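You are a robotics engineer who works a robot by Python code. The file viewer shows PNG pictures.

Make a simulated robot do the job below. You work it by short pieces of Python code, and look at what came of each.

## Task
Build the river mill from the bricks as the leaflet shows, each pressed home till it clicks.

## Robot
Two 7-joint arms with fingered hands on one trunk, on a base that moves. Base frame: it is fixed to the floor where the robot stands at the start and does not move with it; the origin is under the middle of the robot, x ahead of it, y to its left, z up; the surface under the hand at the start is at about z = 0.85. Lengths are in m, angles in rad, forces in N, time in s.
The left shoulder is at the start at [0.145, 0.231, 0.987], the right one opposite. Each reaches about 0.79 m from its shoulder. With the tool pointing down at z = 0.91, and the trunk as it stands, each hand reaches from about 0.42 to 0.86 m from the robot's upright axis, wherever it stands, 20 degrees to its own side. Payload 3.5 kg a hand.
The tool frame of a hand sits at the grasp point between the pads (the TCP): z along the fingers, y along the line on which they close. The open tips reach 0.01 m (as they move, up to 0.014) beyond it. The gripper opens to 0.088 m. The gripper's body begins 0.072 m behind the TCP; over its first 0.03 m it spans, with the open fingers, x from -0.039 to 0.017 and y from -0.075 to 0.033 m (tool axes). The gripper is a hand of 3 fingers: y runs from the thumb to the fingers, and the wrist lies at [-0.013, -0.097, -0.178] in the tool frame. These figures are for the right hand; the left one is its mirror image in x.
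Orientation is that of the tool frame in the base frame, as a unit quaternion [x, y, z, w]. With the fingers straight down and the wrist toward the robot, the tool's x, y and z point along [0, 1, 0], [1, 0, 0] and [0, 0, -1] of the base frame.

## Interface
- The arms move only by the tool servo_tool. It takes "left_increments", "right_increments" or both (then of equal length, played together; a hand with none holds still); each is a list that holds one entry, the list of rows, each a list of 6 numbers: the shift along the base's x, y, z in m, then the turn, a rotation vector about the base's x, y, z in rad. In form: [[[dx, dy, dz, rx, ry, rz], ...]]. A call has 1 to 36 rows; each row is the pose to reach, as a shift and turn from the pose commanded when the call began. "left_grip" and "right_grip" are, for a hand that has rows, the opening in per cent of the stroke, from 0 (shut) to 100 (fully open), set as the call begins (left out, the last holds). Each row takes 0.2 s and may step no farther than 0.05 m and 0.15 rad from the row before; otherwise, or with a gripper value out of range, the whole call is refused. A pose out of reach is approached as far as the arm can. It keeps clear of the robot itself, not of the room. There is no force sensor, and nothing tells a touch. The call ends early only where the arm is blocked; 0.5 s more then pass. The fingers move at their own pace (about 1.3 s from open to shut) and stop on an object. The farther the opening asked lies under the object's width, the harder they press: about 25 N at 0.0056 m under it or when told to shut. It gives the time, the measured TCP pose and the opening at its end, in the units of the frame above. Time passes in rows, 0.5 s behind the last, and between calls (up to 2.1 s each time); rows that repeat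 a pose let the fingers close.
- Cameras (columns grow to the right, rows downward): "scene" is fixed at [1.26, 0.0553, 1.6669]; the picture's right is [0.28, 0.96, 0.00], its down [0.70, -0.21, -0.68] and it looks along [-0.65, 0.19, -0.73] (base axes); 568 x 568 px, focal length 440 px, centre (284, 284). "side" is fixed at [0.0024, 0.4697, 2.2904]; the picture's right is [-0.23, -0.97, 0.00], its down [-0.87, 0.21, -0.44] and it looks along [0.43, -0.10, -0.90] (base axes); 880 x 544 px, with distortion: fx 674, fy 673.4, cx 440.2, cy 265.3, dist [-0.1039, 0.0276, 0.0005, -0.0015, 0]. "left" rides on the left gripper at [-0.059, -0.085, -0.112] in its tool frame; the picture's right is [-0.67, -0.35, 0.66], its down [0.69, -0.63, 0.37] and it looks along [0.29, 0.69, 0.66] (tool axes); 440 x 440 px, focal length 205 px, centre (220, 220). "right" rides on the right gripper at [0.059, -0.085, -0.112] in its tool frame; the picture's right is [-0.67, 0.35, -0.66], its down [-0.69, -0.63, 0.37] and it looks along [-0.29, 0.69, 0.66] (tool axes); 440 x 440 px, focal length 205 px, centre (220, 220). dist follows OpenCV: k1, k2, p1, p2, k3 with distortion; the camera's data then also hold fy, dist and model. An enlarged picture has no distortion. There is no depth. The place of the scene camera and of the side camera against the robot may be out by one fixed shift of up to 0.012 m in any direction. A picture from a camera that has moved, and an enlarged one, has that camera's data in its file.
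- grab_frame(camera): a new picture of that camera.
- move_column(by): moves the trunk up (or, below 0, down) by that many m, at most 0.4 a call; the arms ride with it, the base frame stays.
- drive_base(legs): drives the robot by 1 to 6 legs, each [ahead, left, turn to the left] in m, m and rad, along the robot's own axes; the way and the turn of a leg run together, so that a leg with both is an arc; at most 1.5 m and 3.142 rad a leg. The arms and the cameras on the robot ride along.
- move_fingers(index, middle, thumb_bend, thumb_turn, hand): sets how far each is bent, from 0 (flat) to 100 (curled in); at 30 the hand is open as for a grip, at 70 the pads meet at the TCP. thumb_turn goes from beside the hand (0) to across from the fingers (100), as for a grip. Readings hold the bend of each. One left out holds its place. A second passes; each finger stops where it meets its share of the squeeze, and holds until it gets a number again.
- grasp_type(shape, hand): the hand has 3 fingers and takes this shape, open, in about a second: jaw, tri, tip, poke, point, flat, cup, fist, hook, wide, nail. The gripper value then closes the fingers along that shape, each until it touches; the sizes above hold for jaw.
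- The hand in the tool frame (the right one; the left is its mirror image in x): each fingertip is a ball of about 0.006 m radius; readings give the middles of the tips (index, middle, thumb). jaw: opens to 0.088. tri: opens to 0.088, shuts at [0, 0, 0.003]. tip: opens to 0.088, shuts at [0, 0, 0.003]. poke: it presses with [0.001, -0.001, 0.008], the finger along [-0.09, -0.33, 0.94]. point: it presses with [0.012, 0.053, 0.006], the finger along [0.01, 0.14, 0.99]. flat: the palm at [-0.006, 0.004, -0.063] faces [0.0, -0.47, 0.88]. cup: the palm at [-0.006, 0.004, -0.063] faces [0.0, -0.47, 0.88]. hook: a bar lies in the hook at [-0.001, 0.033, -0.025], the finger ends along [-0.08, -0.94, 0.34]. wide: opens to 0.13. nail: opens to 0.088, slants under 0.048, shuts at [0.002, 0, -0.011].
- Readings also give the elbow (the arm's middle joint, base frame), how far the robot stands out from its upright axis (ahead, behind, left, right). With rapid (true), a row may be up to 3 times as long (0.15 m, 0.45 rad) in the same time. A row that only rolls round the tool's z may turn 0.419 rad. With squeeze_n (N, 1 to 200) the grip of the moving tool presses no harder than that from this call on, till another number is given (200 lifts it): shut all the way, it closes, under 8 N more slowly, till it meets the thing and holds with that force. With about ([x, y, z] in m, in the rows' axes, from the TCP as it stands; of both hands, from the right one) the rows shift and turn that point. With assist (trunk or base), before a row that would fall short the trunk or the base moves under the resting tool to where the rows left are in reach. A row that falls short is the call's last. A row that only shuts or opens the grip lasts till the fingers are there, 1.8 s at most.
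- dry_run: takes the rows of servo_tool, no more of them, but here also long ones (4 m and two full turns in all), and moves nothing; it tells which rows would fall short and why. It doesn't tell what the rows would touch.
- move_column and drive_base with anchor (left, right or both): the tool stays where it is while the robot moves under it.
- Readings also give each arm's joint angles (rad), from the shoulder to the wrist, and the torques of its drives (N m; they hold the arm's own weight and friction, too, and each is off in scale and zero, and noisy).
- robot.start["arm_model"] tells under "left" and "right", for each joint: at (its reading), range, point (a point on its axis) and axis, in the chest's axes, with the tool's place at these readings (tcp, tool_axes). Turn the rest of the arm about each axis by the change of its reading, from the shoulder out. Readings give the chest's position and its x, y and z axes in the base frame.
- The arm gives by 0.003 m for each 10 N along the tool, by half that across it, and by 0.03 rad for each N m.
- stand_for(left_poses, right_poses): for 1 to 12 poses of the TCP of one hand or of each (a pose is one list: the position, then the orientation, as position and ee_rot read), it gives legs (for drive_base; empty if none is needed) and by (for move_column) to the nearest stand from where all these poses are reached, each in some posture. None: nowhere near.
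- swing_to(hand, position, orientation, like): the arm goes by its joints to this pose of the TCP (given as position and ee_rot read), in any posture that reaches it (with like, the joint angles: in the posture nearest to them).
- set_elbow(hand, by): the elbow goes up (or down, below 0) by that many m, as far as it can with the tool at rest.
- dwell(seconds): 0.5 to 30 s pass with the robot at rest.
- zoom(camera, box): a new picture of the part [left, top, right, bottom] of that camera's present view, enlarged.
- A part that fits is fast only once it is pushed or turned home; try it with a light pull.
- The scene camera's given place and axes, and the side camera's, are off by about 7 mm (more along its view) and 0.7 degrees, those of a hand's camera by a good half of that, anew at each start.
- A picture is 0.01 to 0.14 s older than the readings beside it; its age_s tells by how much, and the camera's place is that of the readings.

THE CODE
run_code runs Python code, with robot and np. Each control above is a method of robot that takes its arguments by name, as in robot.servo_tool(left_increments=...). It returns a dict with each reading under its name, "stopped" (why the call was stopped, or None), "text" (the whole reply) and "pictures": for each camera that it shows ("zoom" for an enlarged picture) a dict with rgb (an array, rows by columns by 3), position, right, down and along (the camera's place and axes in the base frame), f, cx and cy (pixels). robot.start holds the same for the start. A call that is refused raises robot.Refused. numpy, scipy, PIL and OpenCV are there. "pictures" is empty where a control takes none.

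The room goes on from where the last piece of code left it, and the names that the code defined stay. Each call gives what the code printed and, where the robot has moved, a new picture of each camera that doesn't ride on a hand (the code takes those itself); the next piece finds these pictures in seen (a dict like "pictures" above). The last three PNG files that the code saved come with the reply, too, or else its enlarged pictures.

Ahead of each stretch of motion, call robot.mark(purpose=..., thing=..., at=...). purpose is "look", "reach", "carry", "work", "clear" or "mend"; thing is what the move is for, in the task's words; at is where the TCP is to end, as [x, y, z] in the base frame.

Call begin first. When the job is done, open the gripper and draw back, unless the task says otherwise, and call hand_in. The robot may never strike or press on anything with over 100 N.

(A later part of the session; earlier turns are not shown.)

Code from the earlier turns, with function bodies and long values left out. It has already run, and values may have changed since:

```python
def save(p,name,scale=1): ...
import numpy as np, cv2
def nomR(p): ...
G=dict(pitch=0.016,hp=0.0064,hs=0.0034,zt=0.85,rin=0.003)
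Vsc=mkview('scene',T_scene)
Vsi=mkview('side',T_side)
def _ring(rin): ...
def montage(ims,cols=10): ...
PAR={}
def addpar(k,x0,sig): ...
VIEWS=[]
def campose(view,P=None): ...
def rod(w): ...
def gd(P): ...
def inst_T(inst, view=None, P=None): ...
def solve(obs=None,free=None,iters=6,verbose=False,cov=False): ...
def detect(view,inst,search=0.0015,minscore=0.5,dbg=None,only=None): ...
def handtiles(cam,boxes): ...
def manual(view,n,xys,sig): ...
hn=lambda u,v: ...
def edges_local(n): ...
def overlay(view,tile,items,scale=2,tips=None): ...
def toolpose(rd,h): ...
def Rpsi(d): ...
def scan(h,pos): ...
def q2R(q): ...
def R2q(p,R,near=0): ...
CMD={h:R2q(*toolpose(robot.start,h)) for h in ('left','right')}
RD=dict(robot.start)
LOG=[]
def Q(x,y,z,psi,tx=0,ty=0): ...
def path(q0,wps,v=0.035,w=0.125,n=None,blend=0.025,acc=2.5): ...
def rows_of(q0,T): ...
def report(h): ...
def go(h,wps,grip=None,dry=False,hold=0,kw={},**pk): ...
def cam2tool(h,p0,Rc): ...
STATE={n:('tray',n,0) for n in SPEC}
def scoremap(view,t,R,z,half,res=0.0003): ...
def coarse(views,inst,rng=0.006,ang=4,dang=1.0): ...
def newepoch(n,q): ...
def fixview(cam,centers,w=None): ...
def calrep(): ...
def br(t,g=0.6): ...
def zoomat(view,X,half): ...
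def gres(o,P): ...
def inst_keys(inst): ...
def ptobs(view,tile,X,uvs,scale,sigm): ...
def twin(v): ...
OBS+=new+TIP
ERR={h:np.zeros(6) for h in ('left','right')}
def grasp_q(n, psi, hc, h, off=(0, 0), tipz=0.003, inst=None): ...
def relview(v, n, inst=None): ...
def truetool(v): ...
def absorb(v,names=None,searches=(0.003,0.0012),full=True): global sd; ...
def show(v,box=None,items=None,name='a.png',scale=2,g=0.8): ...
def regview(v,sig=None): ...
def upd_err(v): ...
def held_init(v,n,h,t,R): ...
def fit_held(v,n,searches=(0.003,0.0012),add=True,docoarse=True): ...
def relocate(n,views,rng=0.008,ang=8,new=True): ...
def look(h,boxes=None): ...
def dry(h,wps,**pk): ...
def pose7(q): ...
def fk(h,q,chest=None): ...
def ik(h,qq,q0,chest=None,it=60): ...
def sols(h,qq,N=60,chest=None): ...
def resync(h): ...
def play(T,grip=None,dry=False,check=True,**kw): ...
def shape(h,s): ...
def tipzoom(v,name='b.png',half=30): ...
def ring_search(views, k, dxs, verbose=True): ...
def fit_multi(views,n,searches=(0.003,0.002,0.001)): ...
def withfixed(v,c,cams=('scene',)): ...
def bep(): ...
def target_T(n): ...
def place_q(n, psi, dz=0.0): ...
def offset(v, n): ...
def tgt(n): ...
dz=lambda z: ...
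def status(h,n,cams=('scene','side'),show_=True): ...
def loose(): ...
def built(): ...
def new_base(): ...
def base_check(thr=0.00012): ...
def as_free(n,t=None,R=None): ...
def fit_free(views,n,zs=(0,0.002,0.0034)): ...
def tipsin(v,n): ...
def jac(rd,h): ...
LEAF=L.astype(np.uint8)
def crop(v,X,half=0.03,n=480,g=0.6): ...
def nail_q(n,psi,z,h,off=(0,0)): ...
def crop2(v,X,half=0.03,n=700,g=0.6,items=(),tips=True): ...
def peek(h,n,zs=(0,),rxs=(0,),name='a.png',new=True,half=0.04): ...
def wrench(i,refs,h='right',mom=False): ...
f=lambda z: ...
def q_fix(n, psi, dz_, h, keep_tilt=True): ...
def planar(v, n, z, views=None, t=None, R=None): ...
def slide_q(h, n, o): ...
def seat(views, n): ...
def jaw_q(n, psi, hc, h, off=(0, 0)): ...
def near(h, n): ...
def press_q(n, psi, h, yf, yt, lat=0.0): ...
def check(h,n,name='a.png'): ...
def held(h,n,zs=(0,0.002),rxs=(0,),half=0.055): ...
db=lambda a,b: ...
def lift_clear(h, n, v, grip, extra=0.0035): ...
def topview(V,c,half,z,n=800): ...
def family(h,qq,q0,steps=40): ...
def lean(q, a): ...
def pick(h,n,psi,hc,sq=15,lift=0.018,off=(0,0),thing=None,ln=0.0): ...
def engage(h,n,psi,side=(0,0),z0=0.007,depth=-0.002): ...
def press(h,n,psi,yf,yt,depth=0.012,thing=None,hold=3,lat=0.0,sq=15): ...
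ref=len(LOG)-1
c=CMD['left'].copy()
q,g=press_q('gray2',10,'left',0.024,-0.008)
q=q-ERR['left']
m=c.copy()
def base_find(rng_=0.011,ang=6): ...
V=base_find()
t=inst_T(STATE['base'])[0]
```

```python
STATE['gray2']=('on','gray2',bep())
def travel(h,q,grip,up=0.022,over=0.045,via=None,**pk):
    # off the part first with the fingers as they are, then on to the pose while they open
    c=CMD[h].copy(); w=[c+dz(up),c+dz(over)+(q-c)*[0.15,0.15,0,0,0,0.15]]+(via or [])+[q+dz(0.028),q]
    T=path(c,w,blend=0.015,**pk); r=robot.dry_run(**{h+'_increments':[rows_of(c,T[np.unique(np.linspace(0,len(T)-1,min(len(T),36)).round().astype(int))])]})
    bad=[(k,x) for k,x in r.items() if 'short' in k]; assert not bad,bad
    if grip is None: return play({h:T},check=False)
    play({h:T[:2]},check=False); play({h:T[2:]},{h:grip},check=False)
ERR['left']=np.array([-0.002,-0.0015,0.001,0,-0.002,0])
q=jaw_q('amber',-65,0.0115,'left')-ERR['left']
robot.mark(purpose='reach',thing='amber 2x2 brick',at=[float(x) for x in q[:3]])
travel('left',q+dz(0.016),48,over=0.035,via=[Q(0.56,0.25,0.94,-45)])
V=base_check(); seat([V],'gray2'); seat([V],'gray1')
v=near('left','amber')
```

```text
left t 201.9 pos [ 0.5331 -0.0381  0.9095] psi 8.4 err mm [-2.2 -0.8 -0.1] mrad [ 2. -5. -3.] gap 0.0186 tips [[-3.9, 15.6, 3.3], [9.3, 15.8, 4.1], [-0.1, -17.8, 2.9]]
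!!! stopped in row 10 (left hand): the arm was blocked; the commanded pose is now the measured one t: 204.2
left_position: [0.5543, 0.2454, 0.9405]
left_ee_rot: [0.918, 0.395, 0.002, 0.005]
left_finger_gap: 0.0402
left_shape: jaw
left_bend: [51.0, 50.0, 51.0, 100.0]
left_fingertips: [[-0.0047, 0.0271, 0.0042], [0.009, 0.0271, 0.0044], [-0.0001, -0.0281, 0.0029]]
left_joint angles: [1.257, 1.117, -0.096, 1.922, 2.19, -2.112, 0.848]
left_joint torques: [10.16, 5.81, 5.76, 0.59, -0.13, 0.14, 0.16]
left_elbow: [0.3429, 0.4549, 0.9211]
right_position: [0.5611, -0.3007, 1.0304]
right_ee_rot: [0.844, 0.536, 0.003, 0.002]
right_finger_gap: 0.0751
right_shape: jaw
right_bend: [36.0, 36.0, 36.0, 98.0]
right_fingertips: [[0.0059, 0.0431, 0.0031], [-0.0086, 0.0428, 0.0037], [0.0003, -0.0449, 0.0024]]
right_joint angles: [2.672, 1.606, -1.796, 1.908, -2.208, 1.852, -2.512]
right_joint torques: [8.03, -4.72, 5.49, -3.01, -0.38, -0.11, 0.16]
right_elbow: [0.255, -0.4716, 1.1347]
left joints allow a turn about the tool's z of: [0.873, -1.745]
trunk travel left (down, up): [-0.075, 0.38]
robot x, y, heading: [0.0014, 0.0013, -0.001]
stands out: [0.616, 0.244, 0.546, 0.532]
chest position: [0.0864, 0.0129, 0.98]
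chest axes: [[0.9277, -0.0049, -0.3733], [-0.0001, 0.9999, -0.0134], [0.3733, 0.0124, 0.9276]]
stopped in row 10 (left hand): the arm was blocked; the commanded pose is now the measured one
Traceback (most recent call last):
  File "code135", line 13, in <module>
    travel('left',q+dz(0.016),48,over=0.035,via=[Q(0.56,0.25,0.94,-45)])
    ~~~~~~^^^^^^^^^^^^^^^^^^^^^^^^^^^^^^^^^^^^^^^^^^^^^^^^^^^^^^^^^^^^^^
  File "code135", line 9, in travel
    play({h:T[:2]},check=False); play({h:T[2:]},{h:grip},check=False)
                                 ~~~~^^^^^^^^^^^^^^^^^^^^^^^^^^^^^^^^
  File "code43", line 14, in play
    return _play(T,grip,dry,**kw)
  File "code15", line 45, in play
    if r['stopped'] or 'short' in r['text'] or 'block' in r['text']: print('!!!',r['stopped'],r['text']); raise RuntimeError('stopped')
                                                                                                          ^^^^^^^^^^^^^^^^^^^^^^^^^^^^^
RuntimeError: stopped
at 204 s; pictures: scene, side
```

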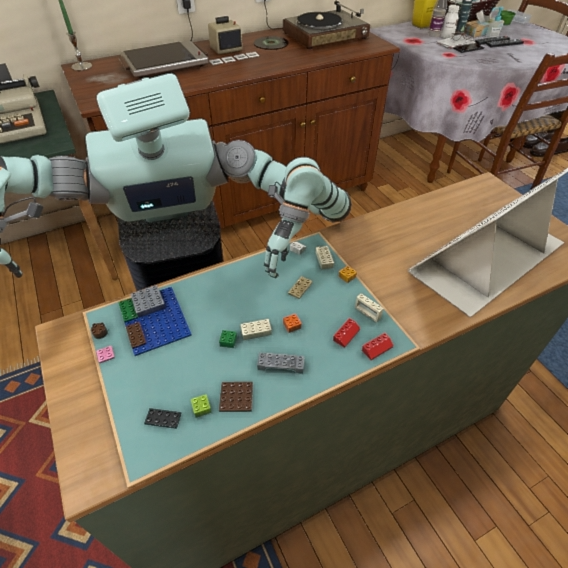

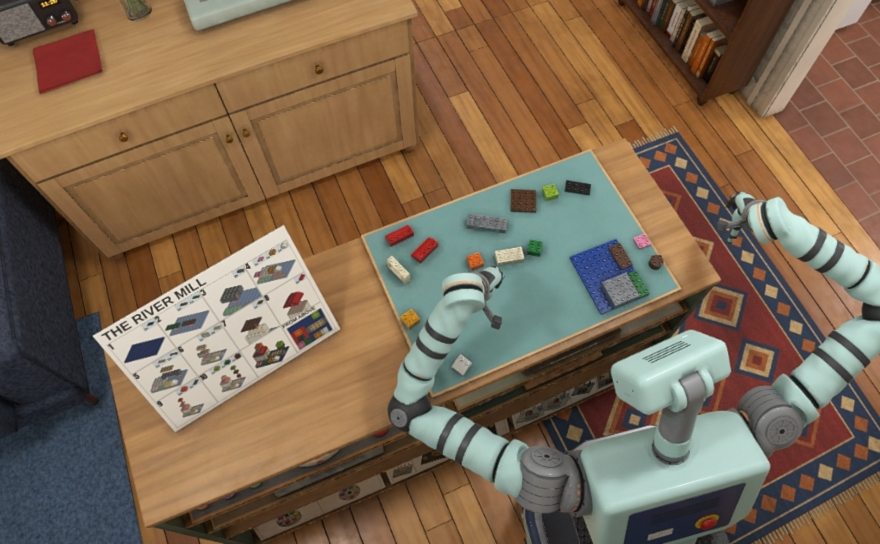

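```python
print([(rd['t'],rd['left_elbow'][2]) for rd,cm in LOG[47::8]])
z=zoomat(Vsi,[0.36,0.45,0.88],60); z2=zoomat(Vsc,[0.38,0.45,0.88],45)
save(np.hstack([cv2.resize(z['rgb'],(880,544)),cv2.resize(z2['rgb'],(544,544))]),'b.png')
CMD['left']=R2q(*toolpose(RD,'left'),near=CMD['left'][5])
robot.mark(purpose='mend',thing='left elbow clear of the table',at=[float(x) for x in CMD['left'][:3]])
def elbow(h,by):
    r=robot.set_elbow(hand=h,by=by); RD.update({k:x for k,x in r.items() if k!='pictures'}); print(r['stopped'],RD['t'],RD[h+'_elbow'],RD[h+'_joint angles']); report(h)
elbow('left',0.2)
def tray_check(names=None):
    out=[]
    for n in names or [m for m in STATE if STATE[m][0]=='tray' and m!='base']:
        V=fixview('scene',[inst_T(STATE[n])[0]]); o=detect(V,STATE[n],0.004); out.append((n,0 if not o else len(o['idx']),None if not o else float(np.median(np.abs(gres(o,PAR))).round(1))))
    print(out)
tray_check(); V=base_check(); seat([V],'gray2'); seat([V],'gray1')
```

```text
[(95.5, 0.9705), (112.4, 0.9588), (126.5, 0.9752), (153.5, 1.0377), (166.5, 1.0323), (179.1, 1.09), (193.4, 1.0482), (204.2, 0.9211)]
None 206.5 [0.2594, 0.4819, 1.1125] [2.538, 1.635, -1.908, 1.955, 2.283, -1.066, 0.271]
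left t 206.5 pos [0.5557 0.2444 0.9396] psi -43.4 err mm [ 1.4 -1.  -0.9] mrad [1. 3. 0.] gap 0.0402 tips [[-4.7, 27.1, 4.2], [9.0, 27.1, 4.4], [-0.1, -28.1, 2.9]]
[('pink', 4, 2.2), ('amber', 4, 0.6), ('white', 2, 0.5), ('arch', 12, 0.9), ('tan', 8, 1.2), ('window', 4, 1.1), ('cream1', 8, 1.2), ('cream2', 8, 0.7), ('big', 16, 1.7), ('red1', 4, 0.9), ('red2', 4, 1.1), ('black', 8, 1.2), ('orange', 4, 1.2), ('lime', 4, 1.8), ('green', 4, 1.0), ('round', 4, 1.3)]
base moved mm [-0.99  0.01] deg 0.05 n 48 NEW
gray2 seat: z -0.01 +- 0.09 lean [ 0.18 -0.02] res [0.4 0.3 0.4 0.3 0.4 0.2 0.1 0.3]
gray1 seat: z -0.00 +- 0.09 lean [0.04 0.05] res [0.1 0.1 0.1 0.  0.2 0.1 0.  0.2]
at 206 s; pictures: scene, side, b.png
```

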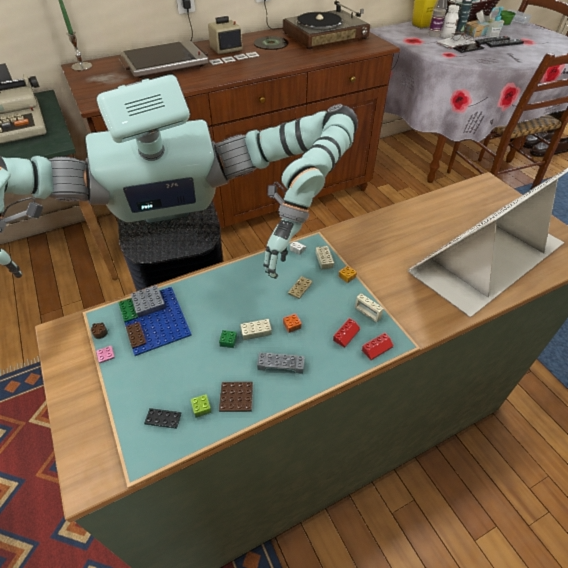

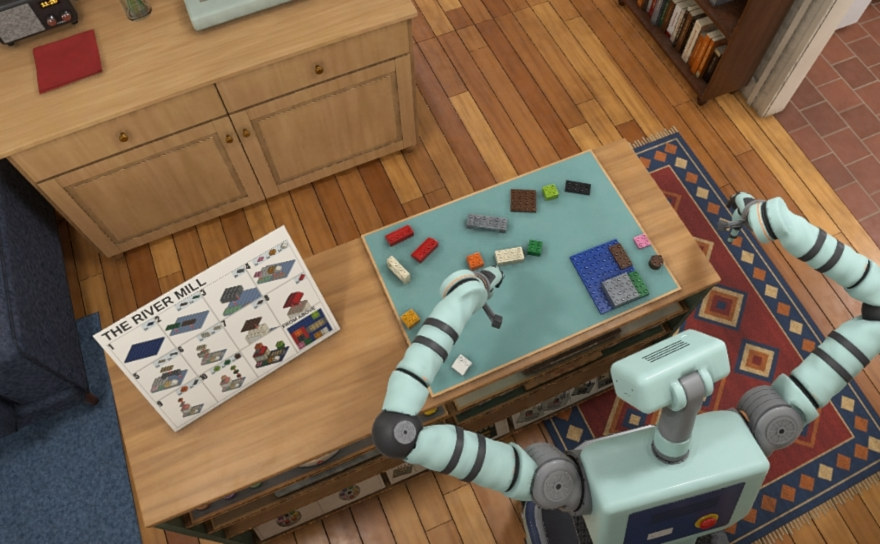

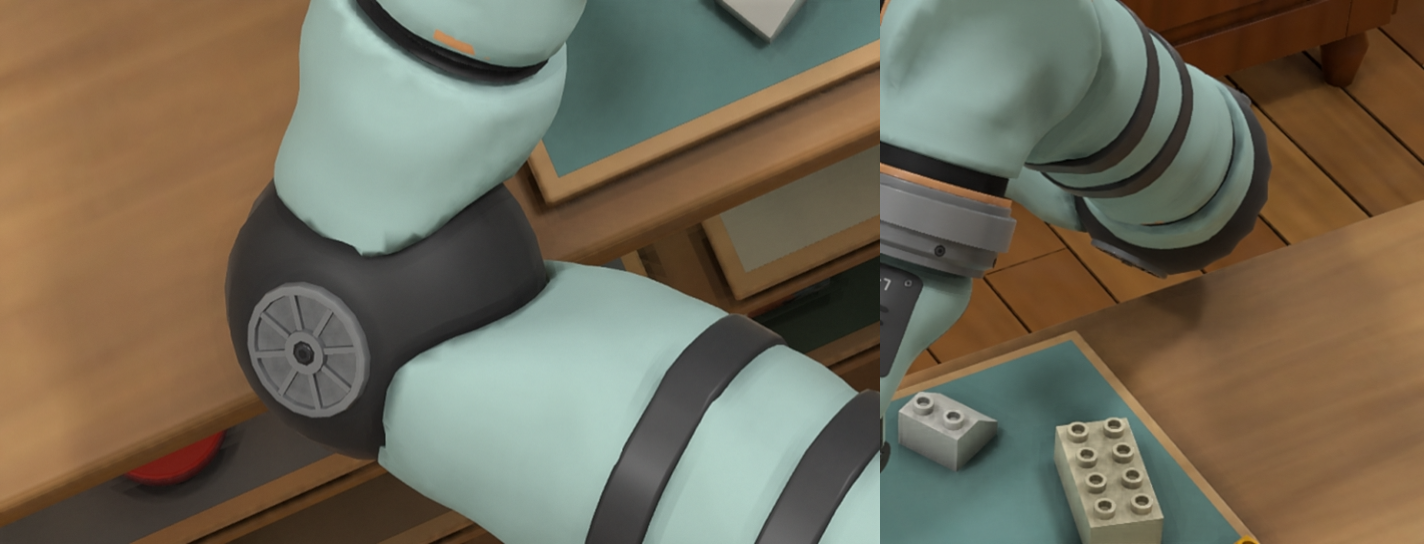

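```python
import inspect
from PIL import Image
print(LEAF.shape)
save(LEAF,'leaf.png')
p=robot.grab_frame(camera='scene')['pictures']['scene']['rgb']; save(p,'scene.png')
p=robot.grab_frame(camera='left')['pictures']['left']['rgb']; save(p,'left.png')
print({k:RD[k] for k in RD if 'elbow' in k or 'joint' in k})
```

```text
(1600, 2400, 3)
{'left_joint angles': [2.538, 1.635, -1.908, 1.955, 2.283, -1.066, 0.271], 'left_joint torques': [7.2, -1.57, 7.98, -1.67, -0.05, 0.32, 0.17], 'left_elbow': [0.2594, 0.4819, 1.1125], 'right_joint angles': [2.684, 1.607, -1.801, 1.906, -2.206, 1.857, -2.517], 'right_joint torques': [7.62, -4.21, 5.69, -2.88, -0.37, -0.16, 0.19], 'right_elbow': [0.254, -0.4706, 1.1363], "right joints allow a turn about the tool's z of": [1.92, -0.524], "left joints allow a turn about the tool's z of": [0.873, -1.745]}
at 206 s; pictures: scene.png, left.png
```

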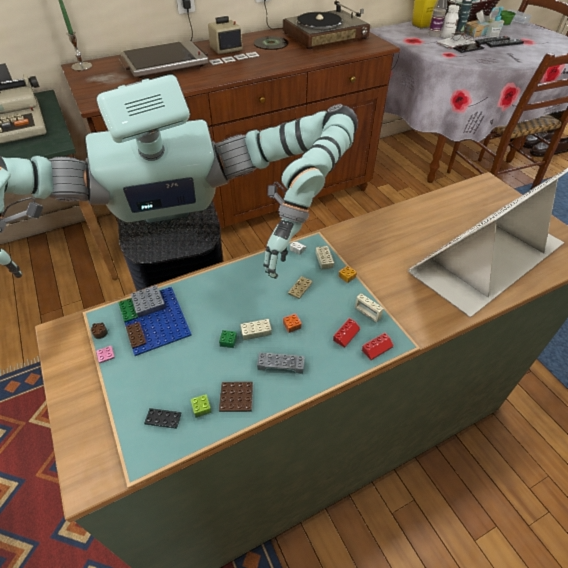

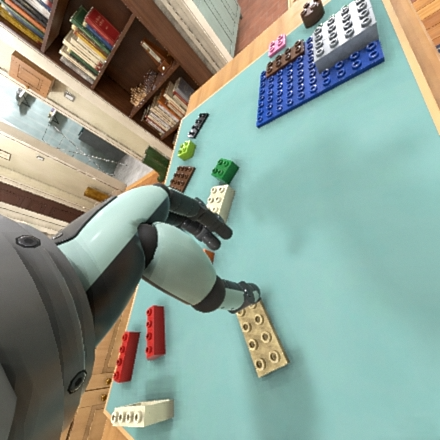

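```python
Image.fromarray(LEAF).resize((1800,1200)).save('leaf.png')
```

```text
at 206 s; pictures: leaf.png
```

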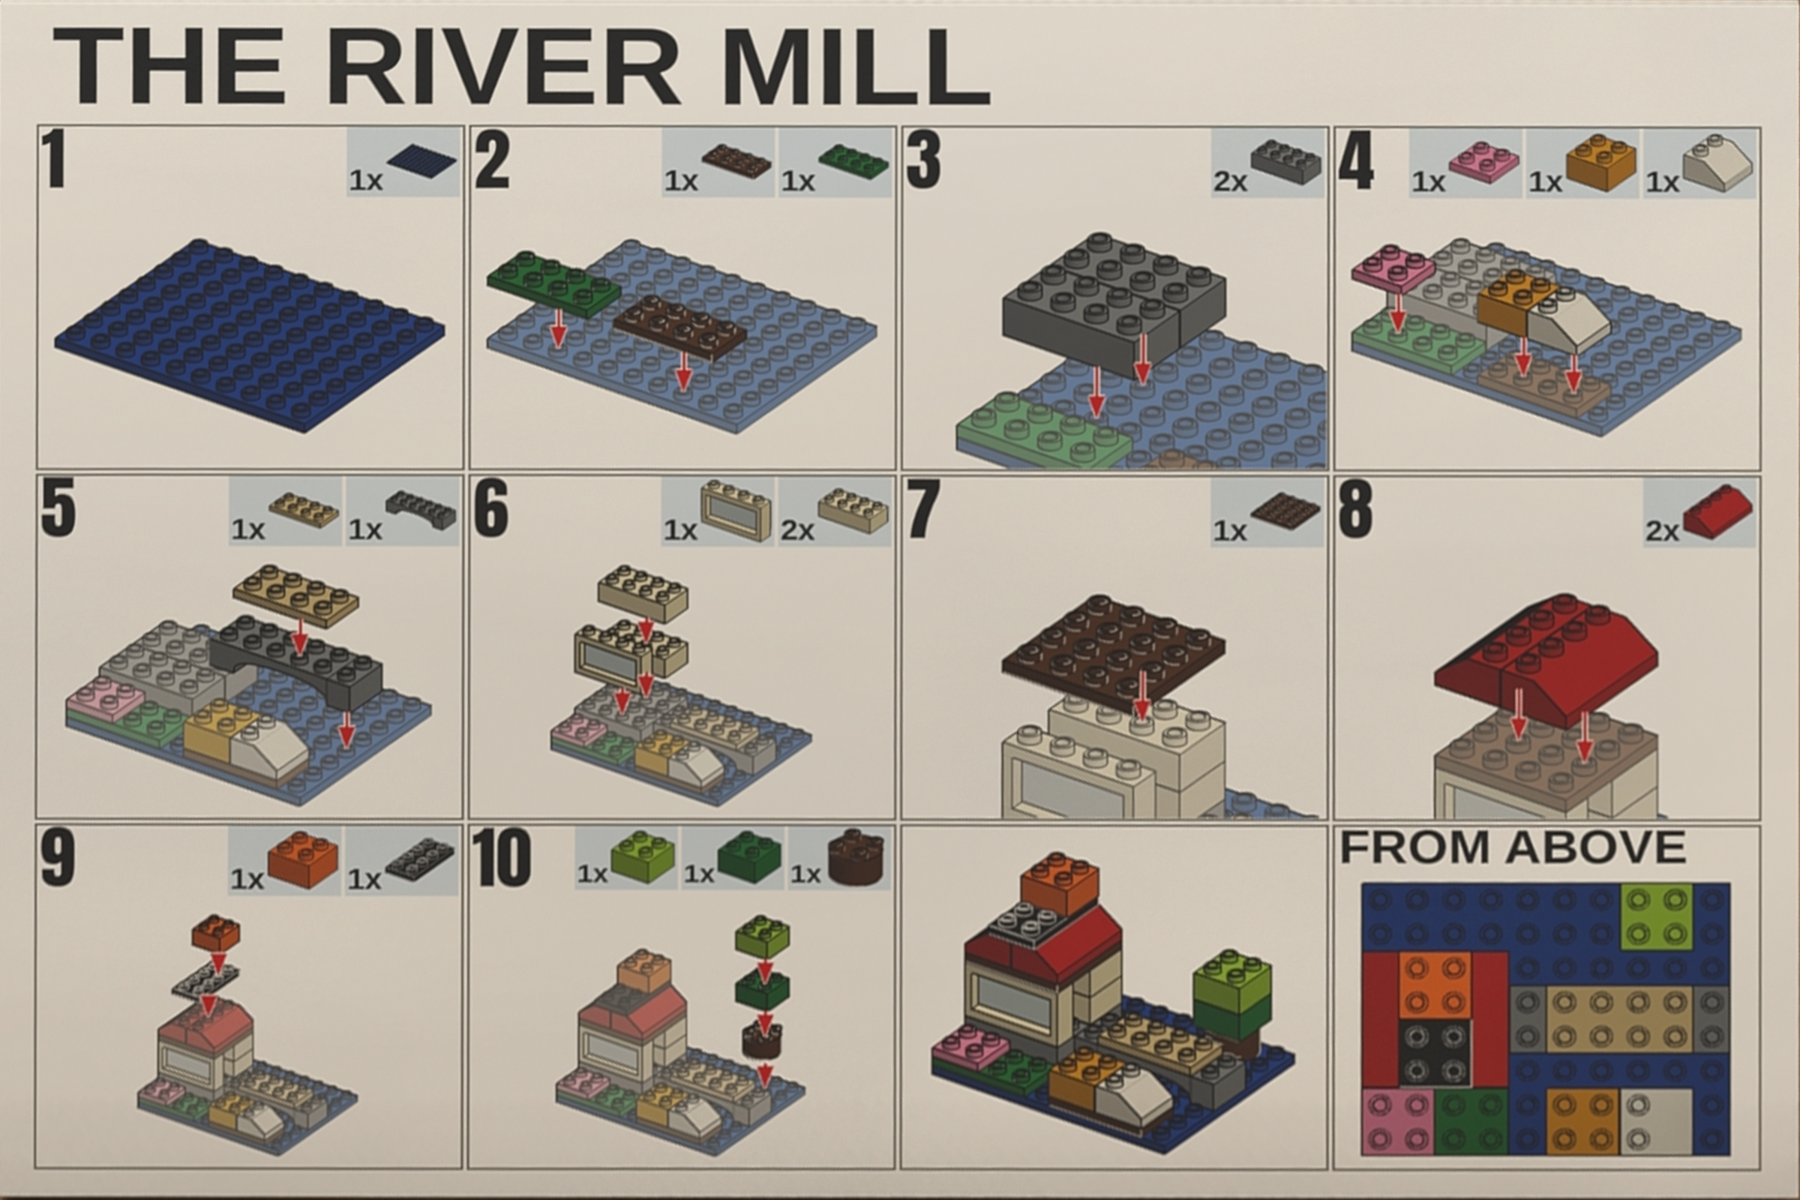

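```python
c=inst_T(STATE['amber'])[0]; V=fixview('scene',[c,inst_T(STATE['cream2'])[0],inst_T(STATE['white'])[0]])
save(topview(V,[0.51,0.385],0.11,G['zt']+0.002),'a.png')
q=jaw_q('amber',-65,0.0115,'left')-ERR['left']; print(q, np.degrees(q[5]))
print(dry('left',[q+dz(0.05),q+dz(0.016),q]))
```

```text
[ 0.56615697  0.42376959  0.87221682  0.          0.002      -1.13240438] -64.88199183700274
ok
at 206 s; pictures: scene, side, a.png
```

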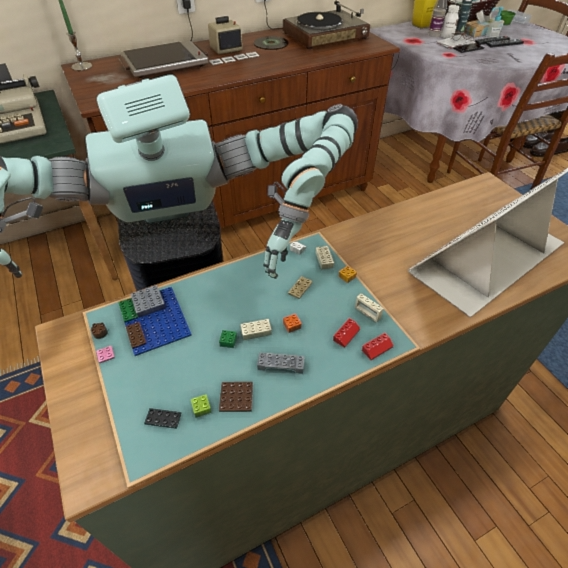

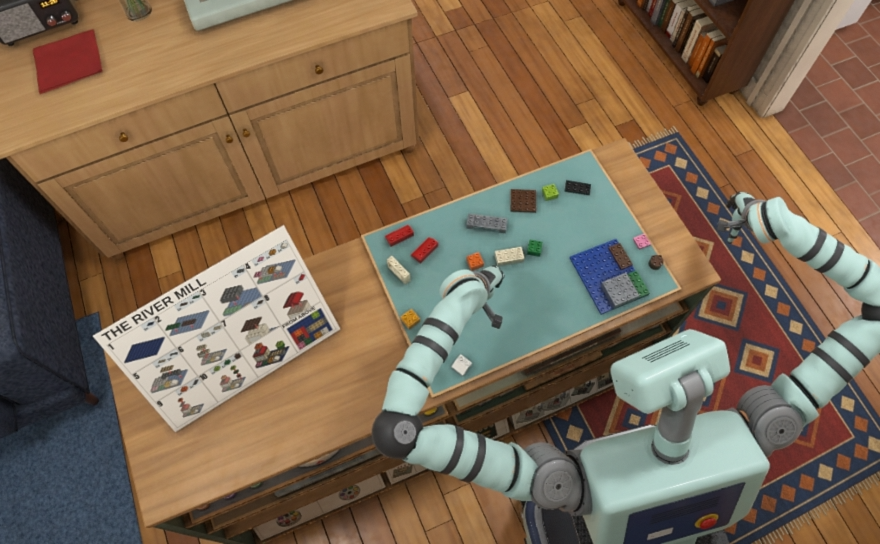

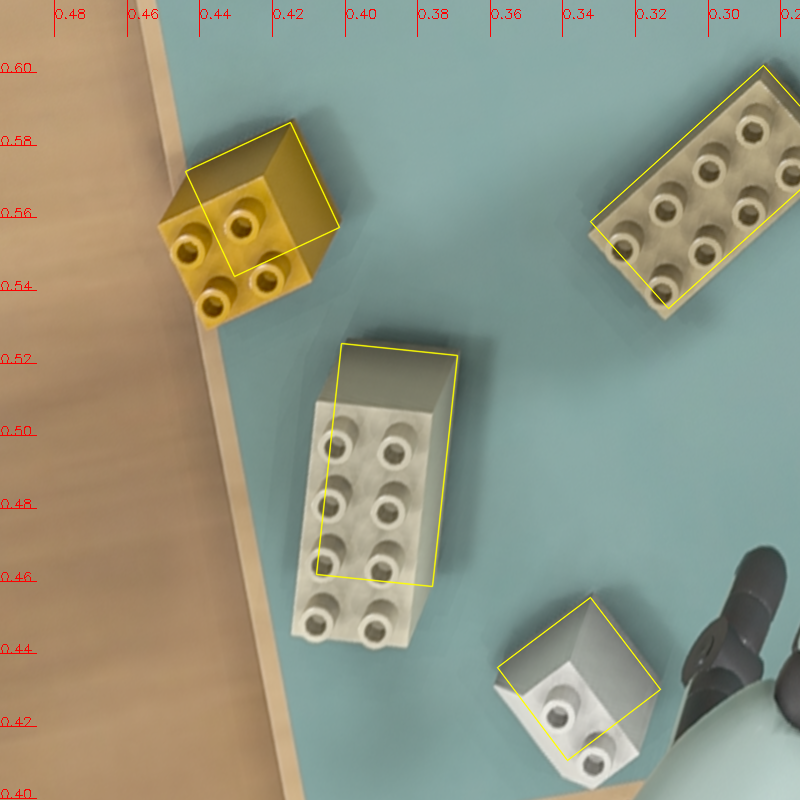

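```python
q=jaw_q('amber',-65,0.012,'left')-ERR['left']
robot.mark(purpose='reach',thing='amber 2x2 brick',at=[float(x) for x in q[:3]])
go('left',[q+dz(0.05),q+dz(0.018)],blend=0.02)
print(RD['left_elbow']); v=near('left','amber')
```

```text
left t 209.3 pos [0.5669 0.4221 0.8886] psi -64.7 err mm [ 0.7 -1.7 -2.1] mrad [3. 1. 3.] gap 0.0402 tips [[-4.7, 27.1, 4.2], [9.0, 27.1, 4.4], [-0.1, -28.1, 2.9]]
[0.2443, 0.5066, 1.0592]
[('white', 2, 0.4), ('tan', 8, 0.3), ('cream2', 8, 0.2), ('orange', 3, 0.6)] dv [-0.5 -0.5 -1.  -0.9  0.5  1.7]
err [ 0.5 -1.8 -1.2  3.5 -2.2  3.2]
amber coarse [1.1956 0.     0.     0.    ] [('left', 4, np.float64(0.6)), ('scene', 3, np.float64(0.8))] [0.5651 0.4227 0.439 ]
moved [0.  0.  0.6]
tips in part frame [[-3.6, -28.5, 27.5], [10.1, -28.4, 27.3], [0.9, 26.7, 29.0]] part z over mat 0.0
at 209 s; pictures: scene, side, a.png
```

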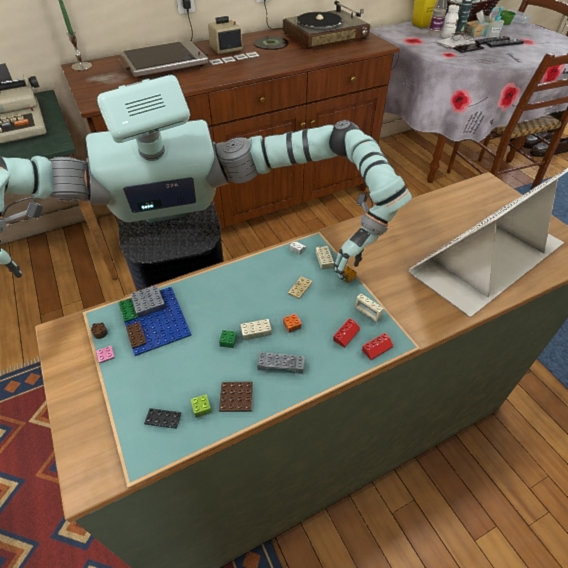

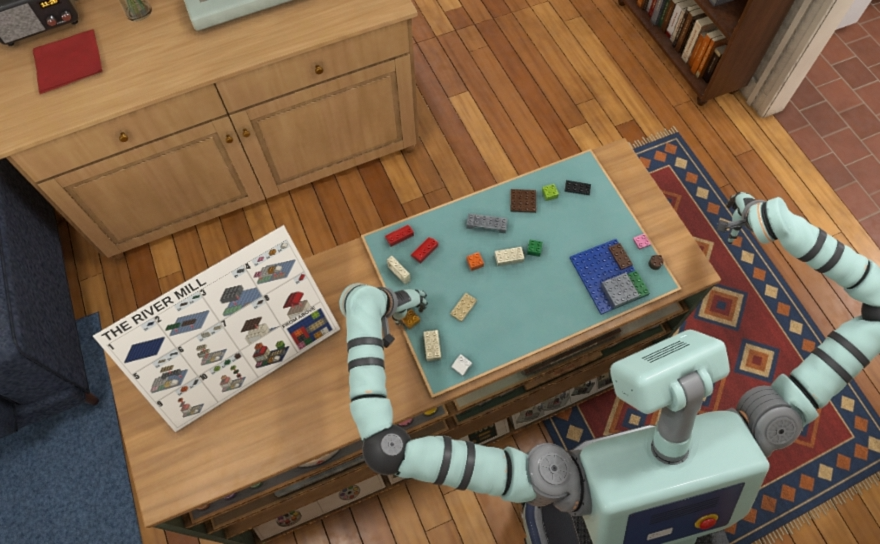

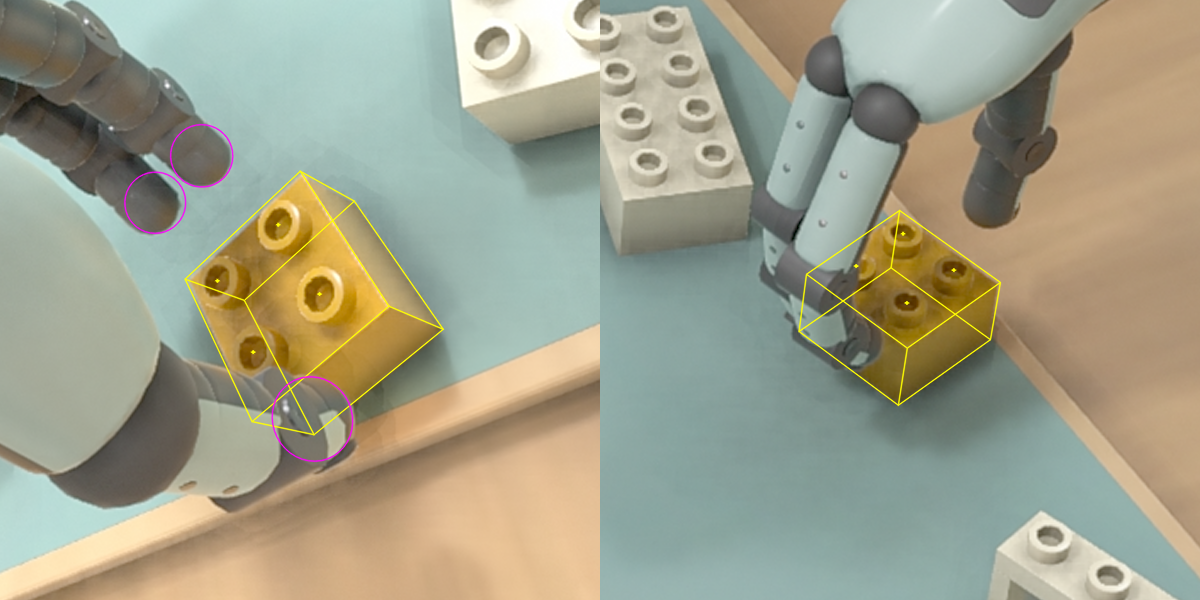

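```python
v=pick('left','amber',-65,0.0115,thing='amber 2x2 brick'); print(RD['left_elbow'])
```

```text
left t 210.1 pos [0.563  0.4203 0.8744] psi -64.7 err mm [-0.7 -3.8 -0. ] mrad [ 7. -1.  6.] gap 0.0402 tips [[-4.7, 27.1, 4.2], [9.0, 27.1, 4.4], [-0.1, -28.1, 2.9]]
left t 211.4 pos [0.563  0.4204 0.8744] psi -64.7 err mm [-0.7 -3.7 -0. ] mrad [7. 1. 6.] gap 0.0252 tips [[-5.1, 18.7, 3.0], [9.3, 18.5, 3.1], [0.1, -20.1, 3.5]]
[('white', 2, 0.2), ('tan', 8, 0.3), ('cream1', 1, 0.6), ('cream2', 8, 0.2), ('orange', 1, 0.2)] dv [-0.  -0.5 -0.1 -0.2  0.4  2. ]
left t 212.5 pos [0.564  0.4229 0.8923] psi -64.7 err mm [ 0.3 -1.2 -0.1] mrad [ 7. -1.  6.] gap 0.0247 tips [[-5.1, 18.7, 3.0], [8.6, 19.8, 4.0], [0.1, -20.1, 3.5]]
[('white', 2, 0.3), ('tan', 8, 0.3), ('cream2', 8, 0.3), ('orange', 3, 0.4)] dv [-0.3  0.1 -1.   0.5  0.3  2.7]
err [ 0.7 -1.7 -0.5  6.6 -2.3  5.5]
search [ 9.181e-01 -3.000e-04  0.000e+00  3.490e-02] [0 0 0 0 0 0]
amber in hand [('left', 3, 0.8), ('scene', 3, 1.3)] t [ 1.27 -0.36 15.52] rot deg [ 0.34 -0.11 -0.56] sd [0.2  0.15 0.06] [0.42 0.45 0.2 ]
tips in part frame [[-6.5, -19.0, 12.6], [7.2, -20.2, 11.6], [-1.1, 19.8, 12.0]] part z over mat 18.7
[0.2421, 0.5077, 1.0588]
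at 212 s; pictures: scene, side, a.png
```

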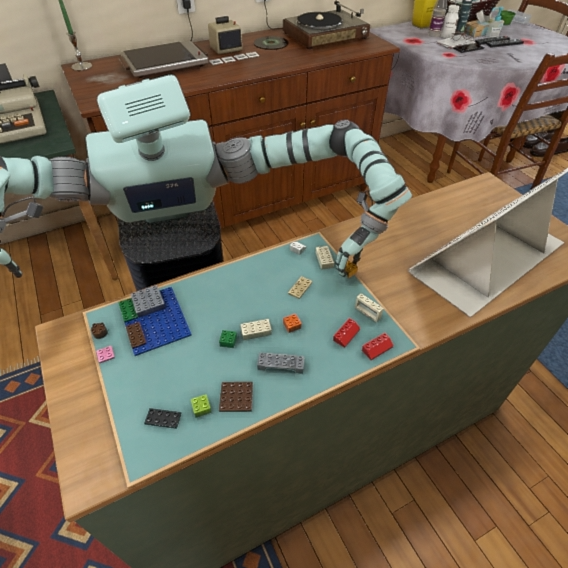

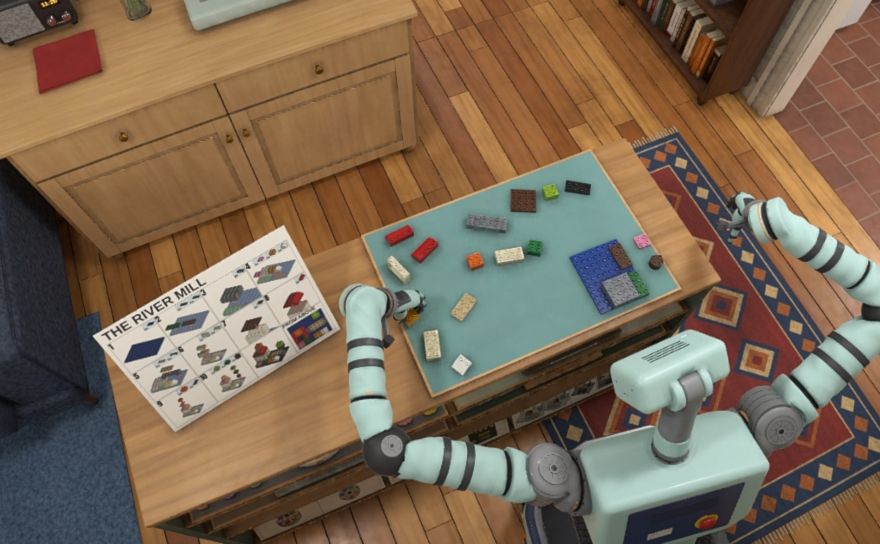

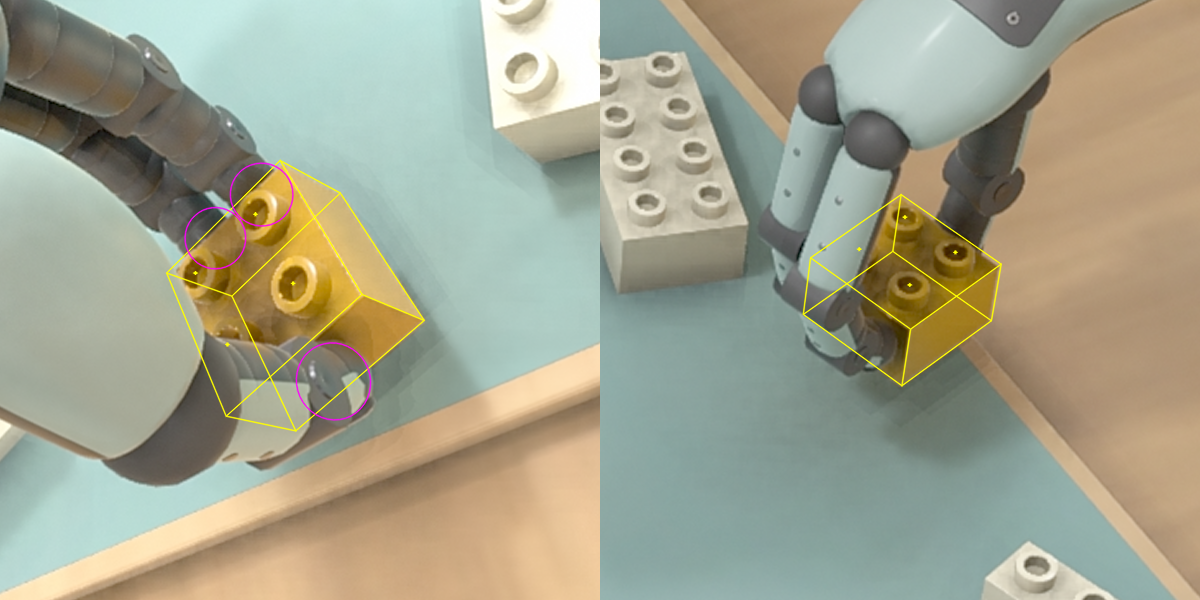

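```python
q=place_q('amber',-80,0.012)-np.array([-0.002,-0.0015,0.001,0,-0.002,0]); c=CMD['left'].copy(); print(q)
a=c+(q-c)*0.08; a[2]=0.918; b=c+(q-c)*0.92; b[2]=0.918
go('left',[a,b,q],blend=0.025); print(RD['left_elbow'])
base_check(); v,o=held('left','amber')
```

```text
[ 5.91657181e-01 -9.75460428e-02  8.97055907e-01 -2.78677608e-03
 -1.41087124e-03 -1.41567425e+00]
left t 216.5 pos [ 0.5899 -0.1002  0.8977] psi -80.8 err mm [-1.8 -2.7  0.6] mrad [ 1. -1.  5.] gap 0.0247 tips [[-5.1, 18.7, 3.0], [8.6, 19.8, 4.0], [0.1, -20.1, 3.5]]
[0.4363, 0.2331, 1.0651]
base moved mm [-0.04  0.01] deg -0.01 n 45 same
[('base', 26, 0.5), ('gplate', 8, 0.6), ('gray1', 5, 0.4), ('gray2', 2, 1.0), ('round', 4, 3.4)] dv [-0.4  1.7 -0.6 -1.   0.7  1.5]
err [-2.9 -1.1 -0.3 -0.6 -1.3  3.7]
search [1.234e+00 3.000e-04 0.000e+00 0.000e+00] [0 0 0 0 0 0]
amber in hand [('left', 3, 0.4), ('scene', 4, 0.5)] t [ 1.49 -0.36 15.66] rot deg [ 0.4  -0.11 -0.49] sd [0.15 0.14 0.05] [0.35 0.34 0.18]
tips in part frame [[-6.7, -19.0, 12.7], [7.0, -20.1, 11.8], [-1.3, 19.8, 12.1]] part z over mat 23.3
amber off home: mm [-0.61  0.59 10.52] yaw 0.15 lean deg [ 0.05 -0.03]
at 217 s; pictures: scene, side, a.png
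```

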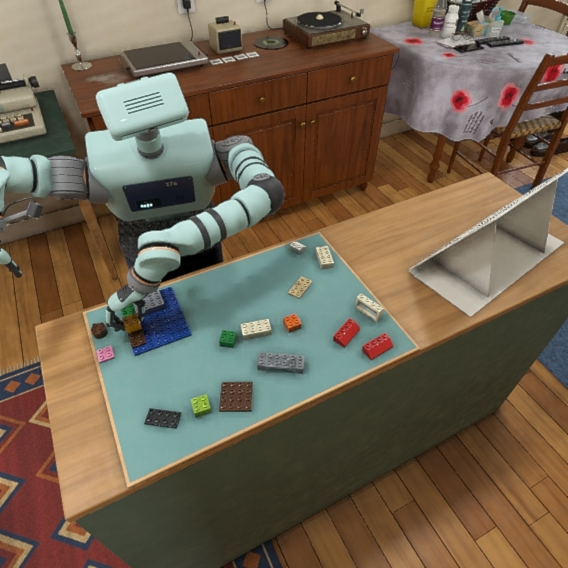

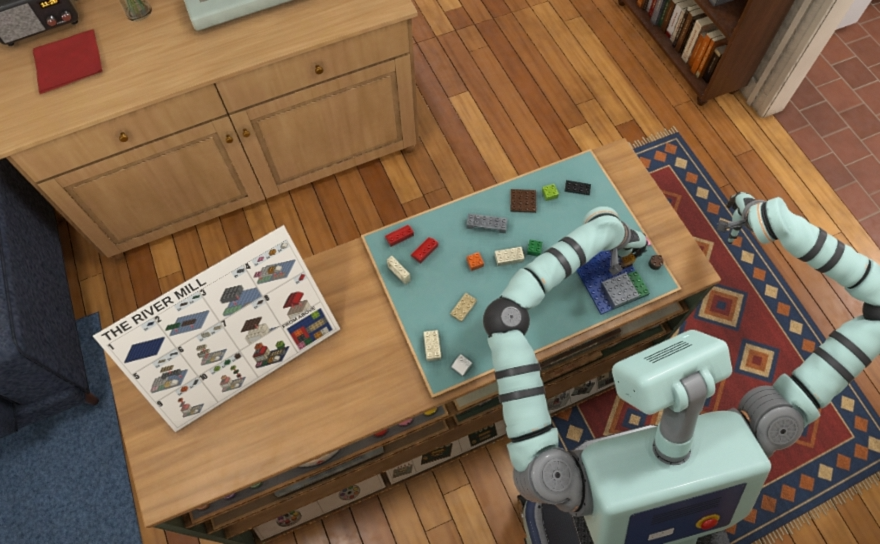

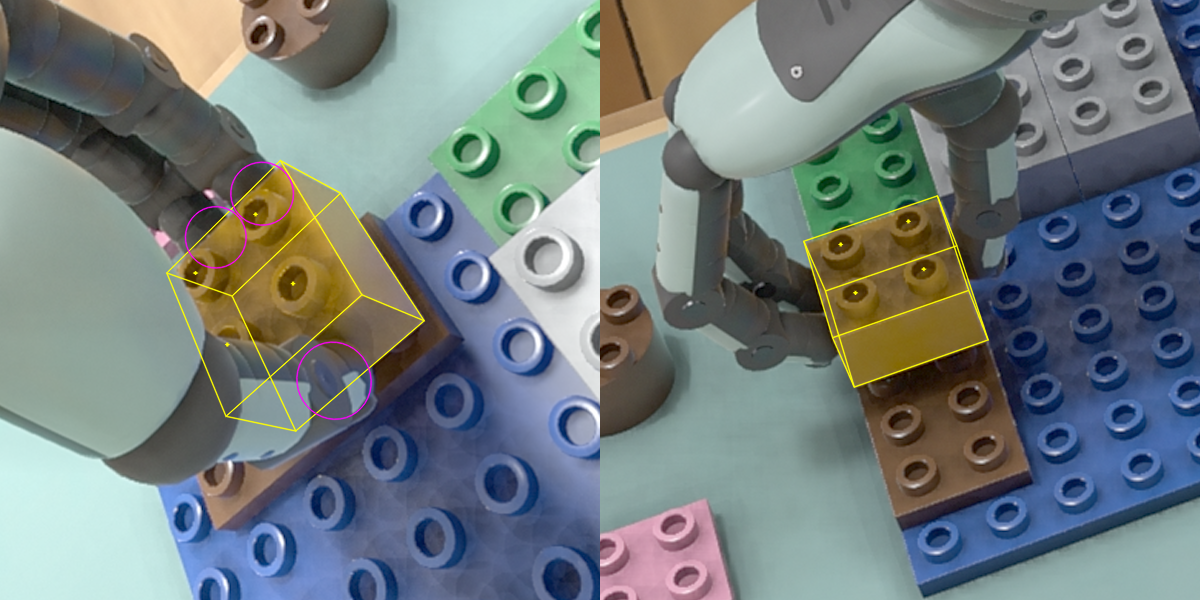

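```python
def absn(n): return [m for m in STATE if STATE[m][0] not in('hand','free') and m!=n]
q=place_q('amber',-80,0.0052)-ERR['left']; c=CMD['left'].copy(); m=q.copy(); m[2]=(q[2]+c[2])/2
play({'left':np.array([m,q])})
v,o=held('left','amber',zs=(0,))
```

```text
left t 217.4 pos [ 0.5916 -0.1019  0.8908] psi -80.8 err mm [-0.7 -3.9 -0.9] mrad [-0. -2.  8.] gap 0.0247 tips [[-5.1, 18.7, 3.0], [8.6, 19.8, 4.0], [0.1, -20.1, 3.5]]
[('base', 26, 0.5), ('gplate', 8, 0.5), ('gray1', 5, 0.6), ('gray2', 1, 1.3), ('round', 4, 2.9)] dv [-1.4 -0.3 -0.7 -1.4  1.6  0.6]
err [-2.6 -1.5 -0.3 -0.  -1.2  6.7]
search [1.2639 0.     0.     0.    ] [0 0 0 0 0 0]
amber in hand [('left', 3, 0.5), ('scene', 4, 0.3)] t [ 1.43 -0.3  15.65] rot deg [ 0.22 -0.25 -0.4 ] sd [0.15 0.14 0.05] [0.35 0.35 0.18]
tips in part frame [[-6.7, -19.0, 12.6], [7.0, -20.1, 11.7], [-1.3, 19.8, 12.1]] part z over mat 18.1
amber off home: mm [ 0.18 -0.56  5.25] yaw 0.08 lean deg [0.14 0.15]
at 217 s; pictures: scene, side, a.png
```

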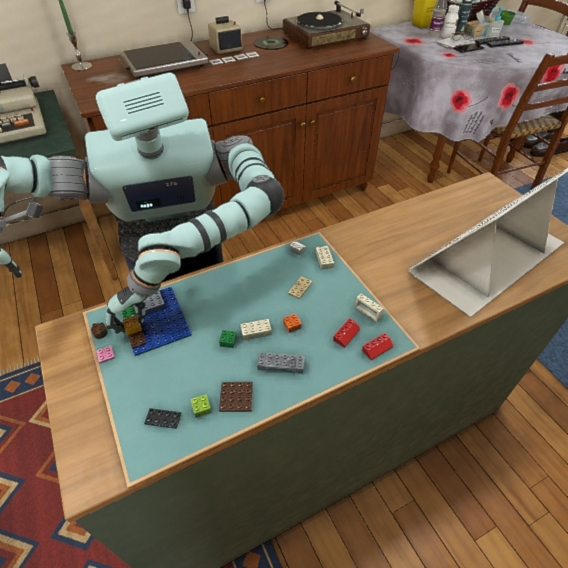

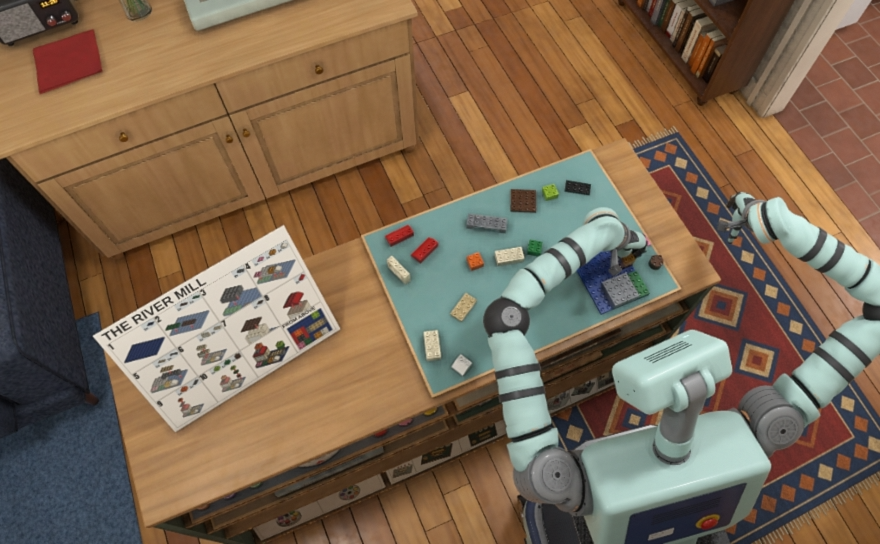

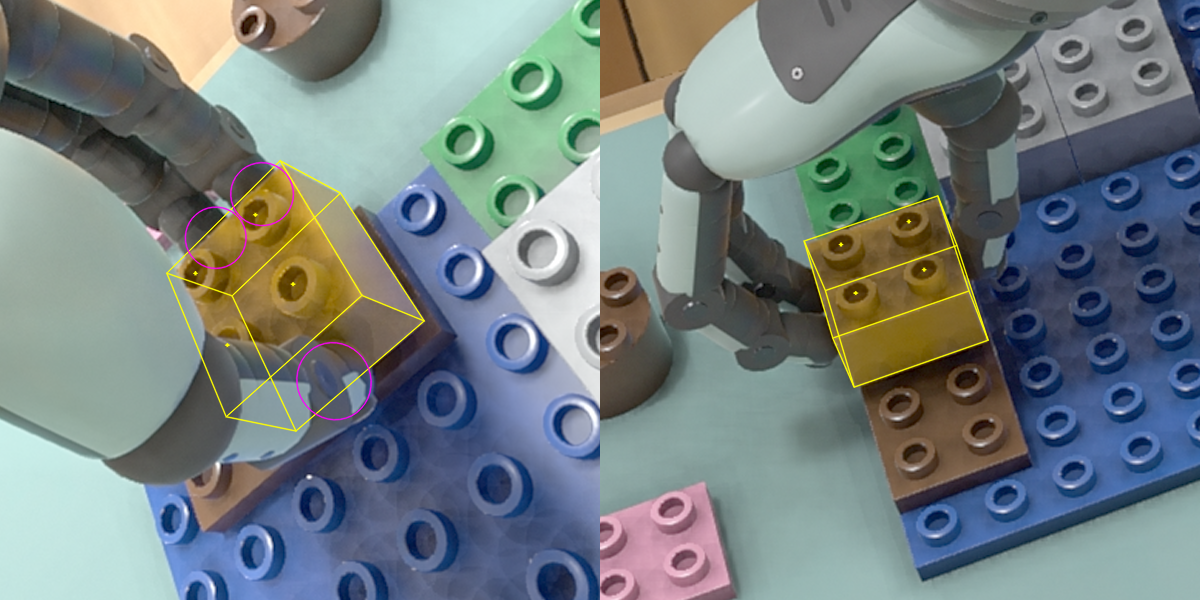

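```python
def sink(h,n,psi,z0=0.0048,depth=-0.002,side=(0,0)):
    q=place_q(n,psi,0)-ERR[h]; s=db(*side); ref=len(LOG)-1
    play({h:np.array([q+dz(z0)+s,q+dz(0.003)+0.5*s,q+dz(0.0005),q+dz(depth)])})
    print('force',wrench(len(LOG)-1,[ref],h)[0])
    base_check(); v=peek(h,n,zs=(0,-0.002),new=False,half=0.055); o=offset(v,n); return v,o
REF=len(LOG)-1
v,o=sink('left','amber',-80)
```

```text
left t 218.7 pos [ 0.5921 -0.0993  0.8876] psi -81.4 err mm [ 0.1 -1.8  3.1] mrad [-3. -2. -1.] gap 0.0249 tips [[-4.6, 18.0, 3.3], [8.6, 19.8, 4.0], [-1.0, -20.7, 3.1]]
force [ 0.  -1.4 -9.7]
base moved mm [0.06 0.09] deg 0.03 n 44 NEW
[('base', 26, 0.6), ('gplate', 8, 0.6), ('gray1', 5, 0.6), ('round', 4, 3.5)] dv [-2.1  1.1 -1.1 -0.2  2.   1.6]
err [-2.4 -1.6  3.7 -2.  -3.2  0.5]
search [7.586e-01 9.000e-04 3.000e-04 0.000e+00] [ 0.     0.    -0.002  0.     0.     0.   ]
amber in hand [('left', 3, 0.7), ('scene', 4, 0.3)] t [ 1.26 -0.48 14.74] rot deg [ 0.24 -0.43 -0.62] sd [0.15 0.14 0.05] [0.35 0.35 0.18]
tips in part frame [[-6.1, -18.4, 11.4], [7.1, -20.3, 10.8], [-2.2, 20.3, 11.6]] part z over mat 15.7
amber off home: mm [-0.06 -0.01  2.89] yaw -0.17 lean deg [0.08 0.1 ]
at 219 s; pictures: scene, side, a.png
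```

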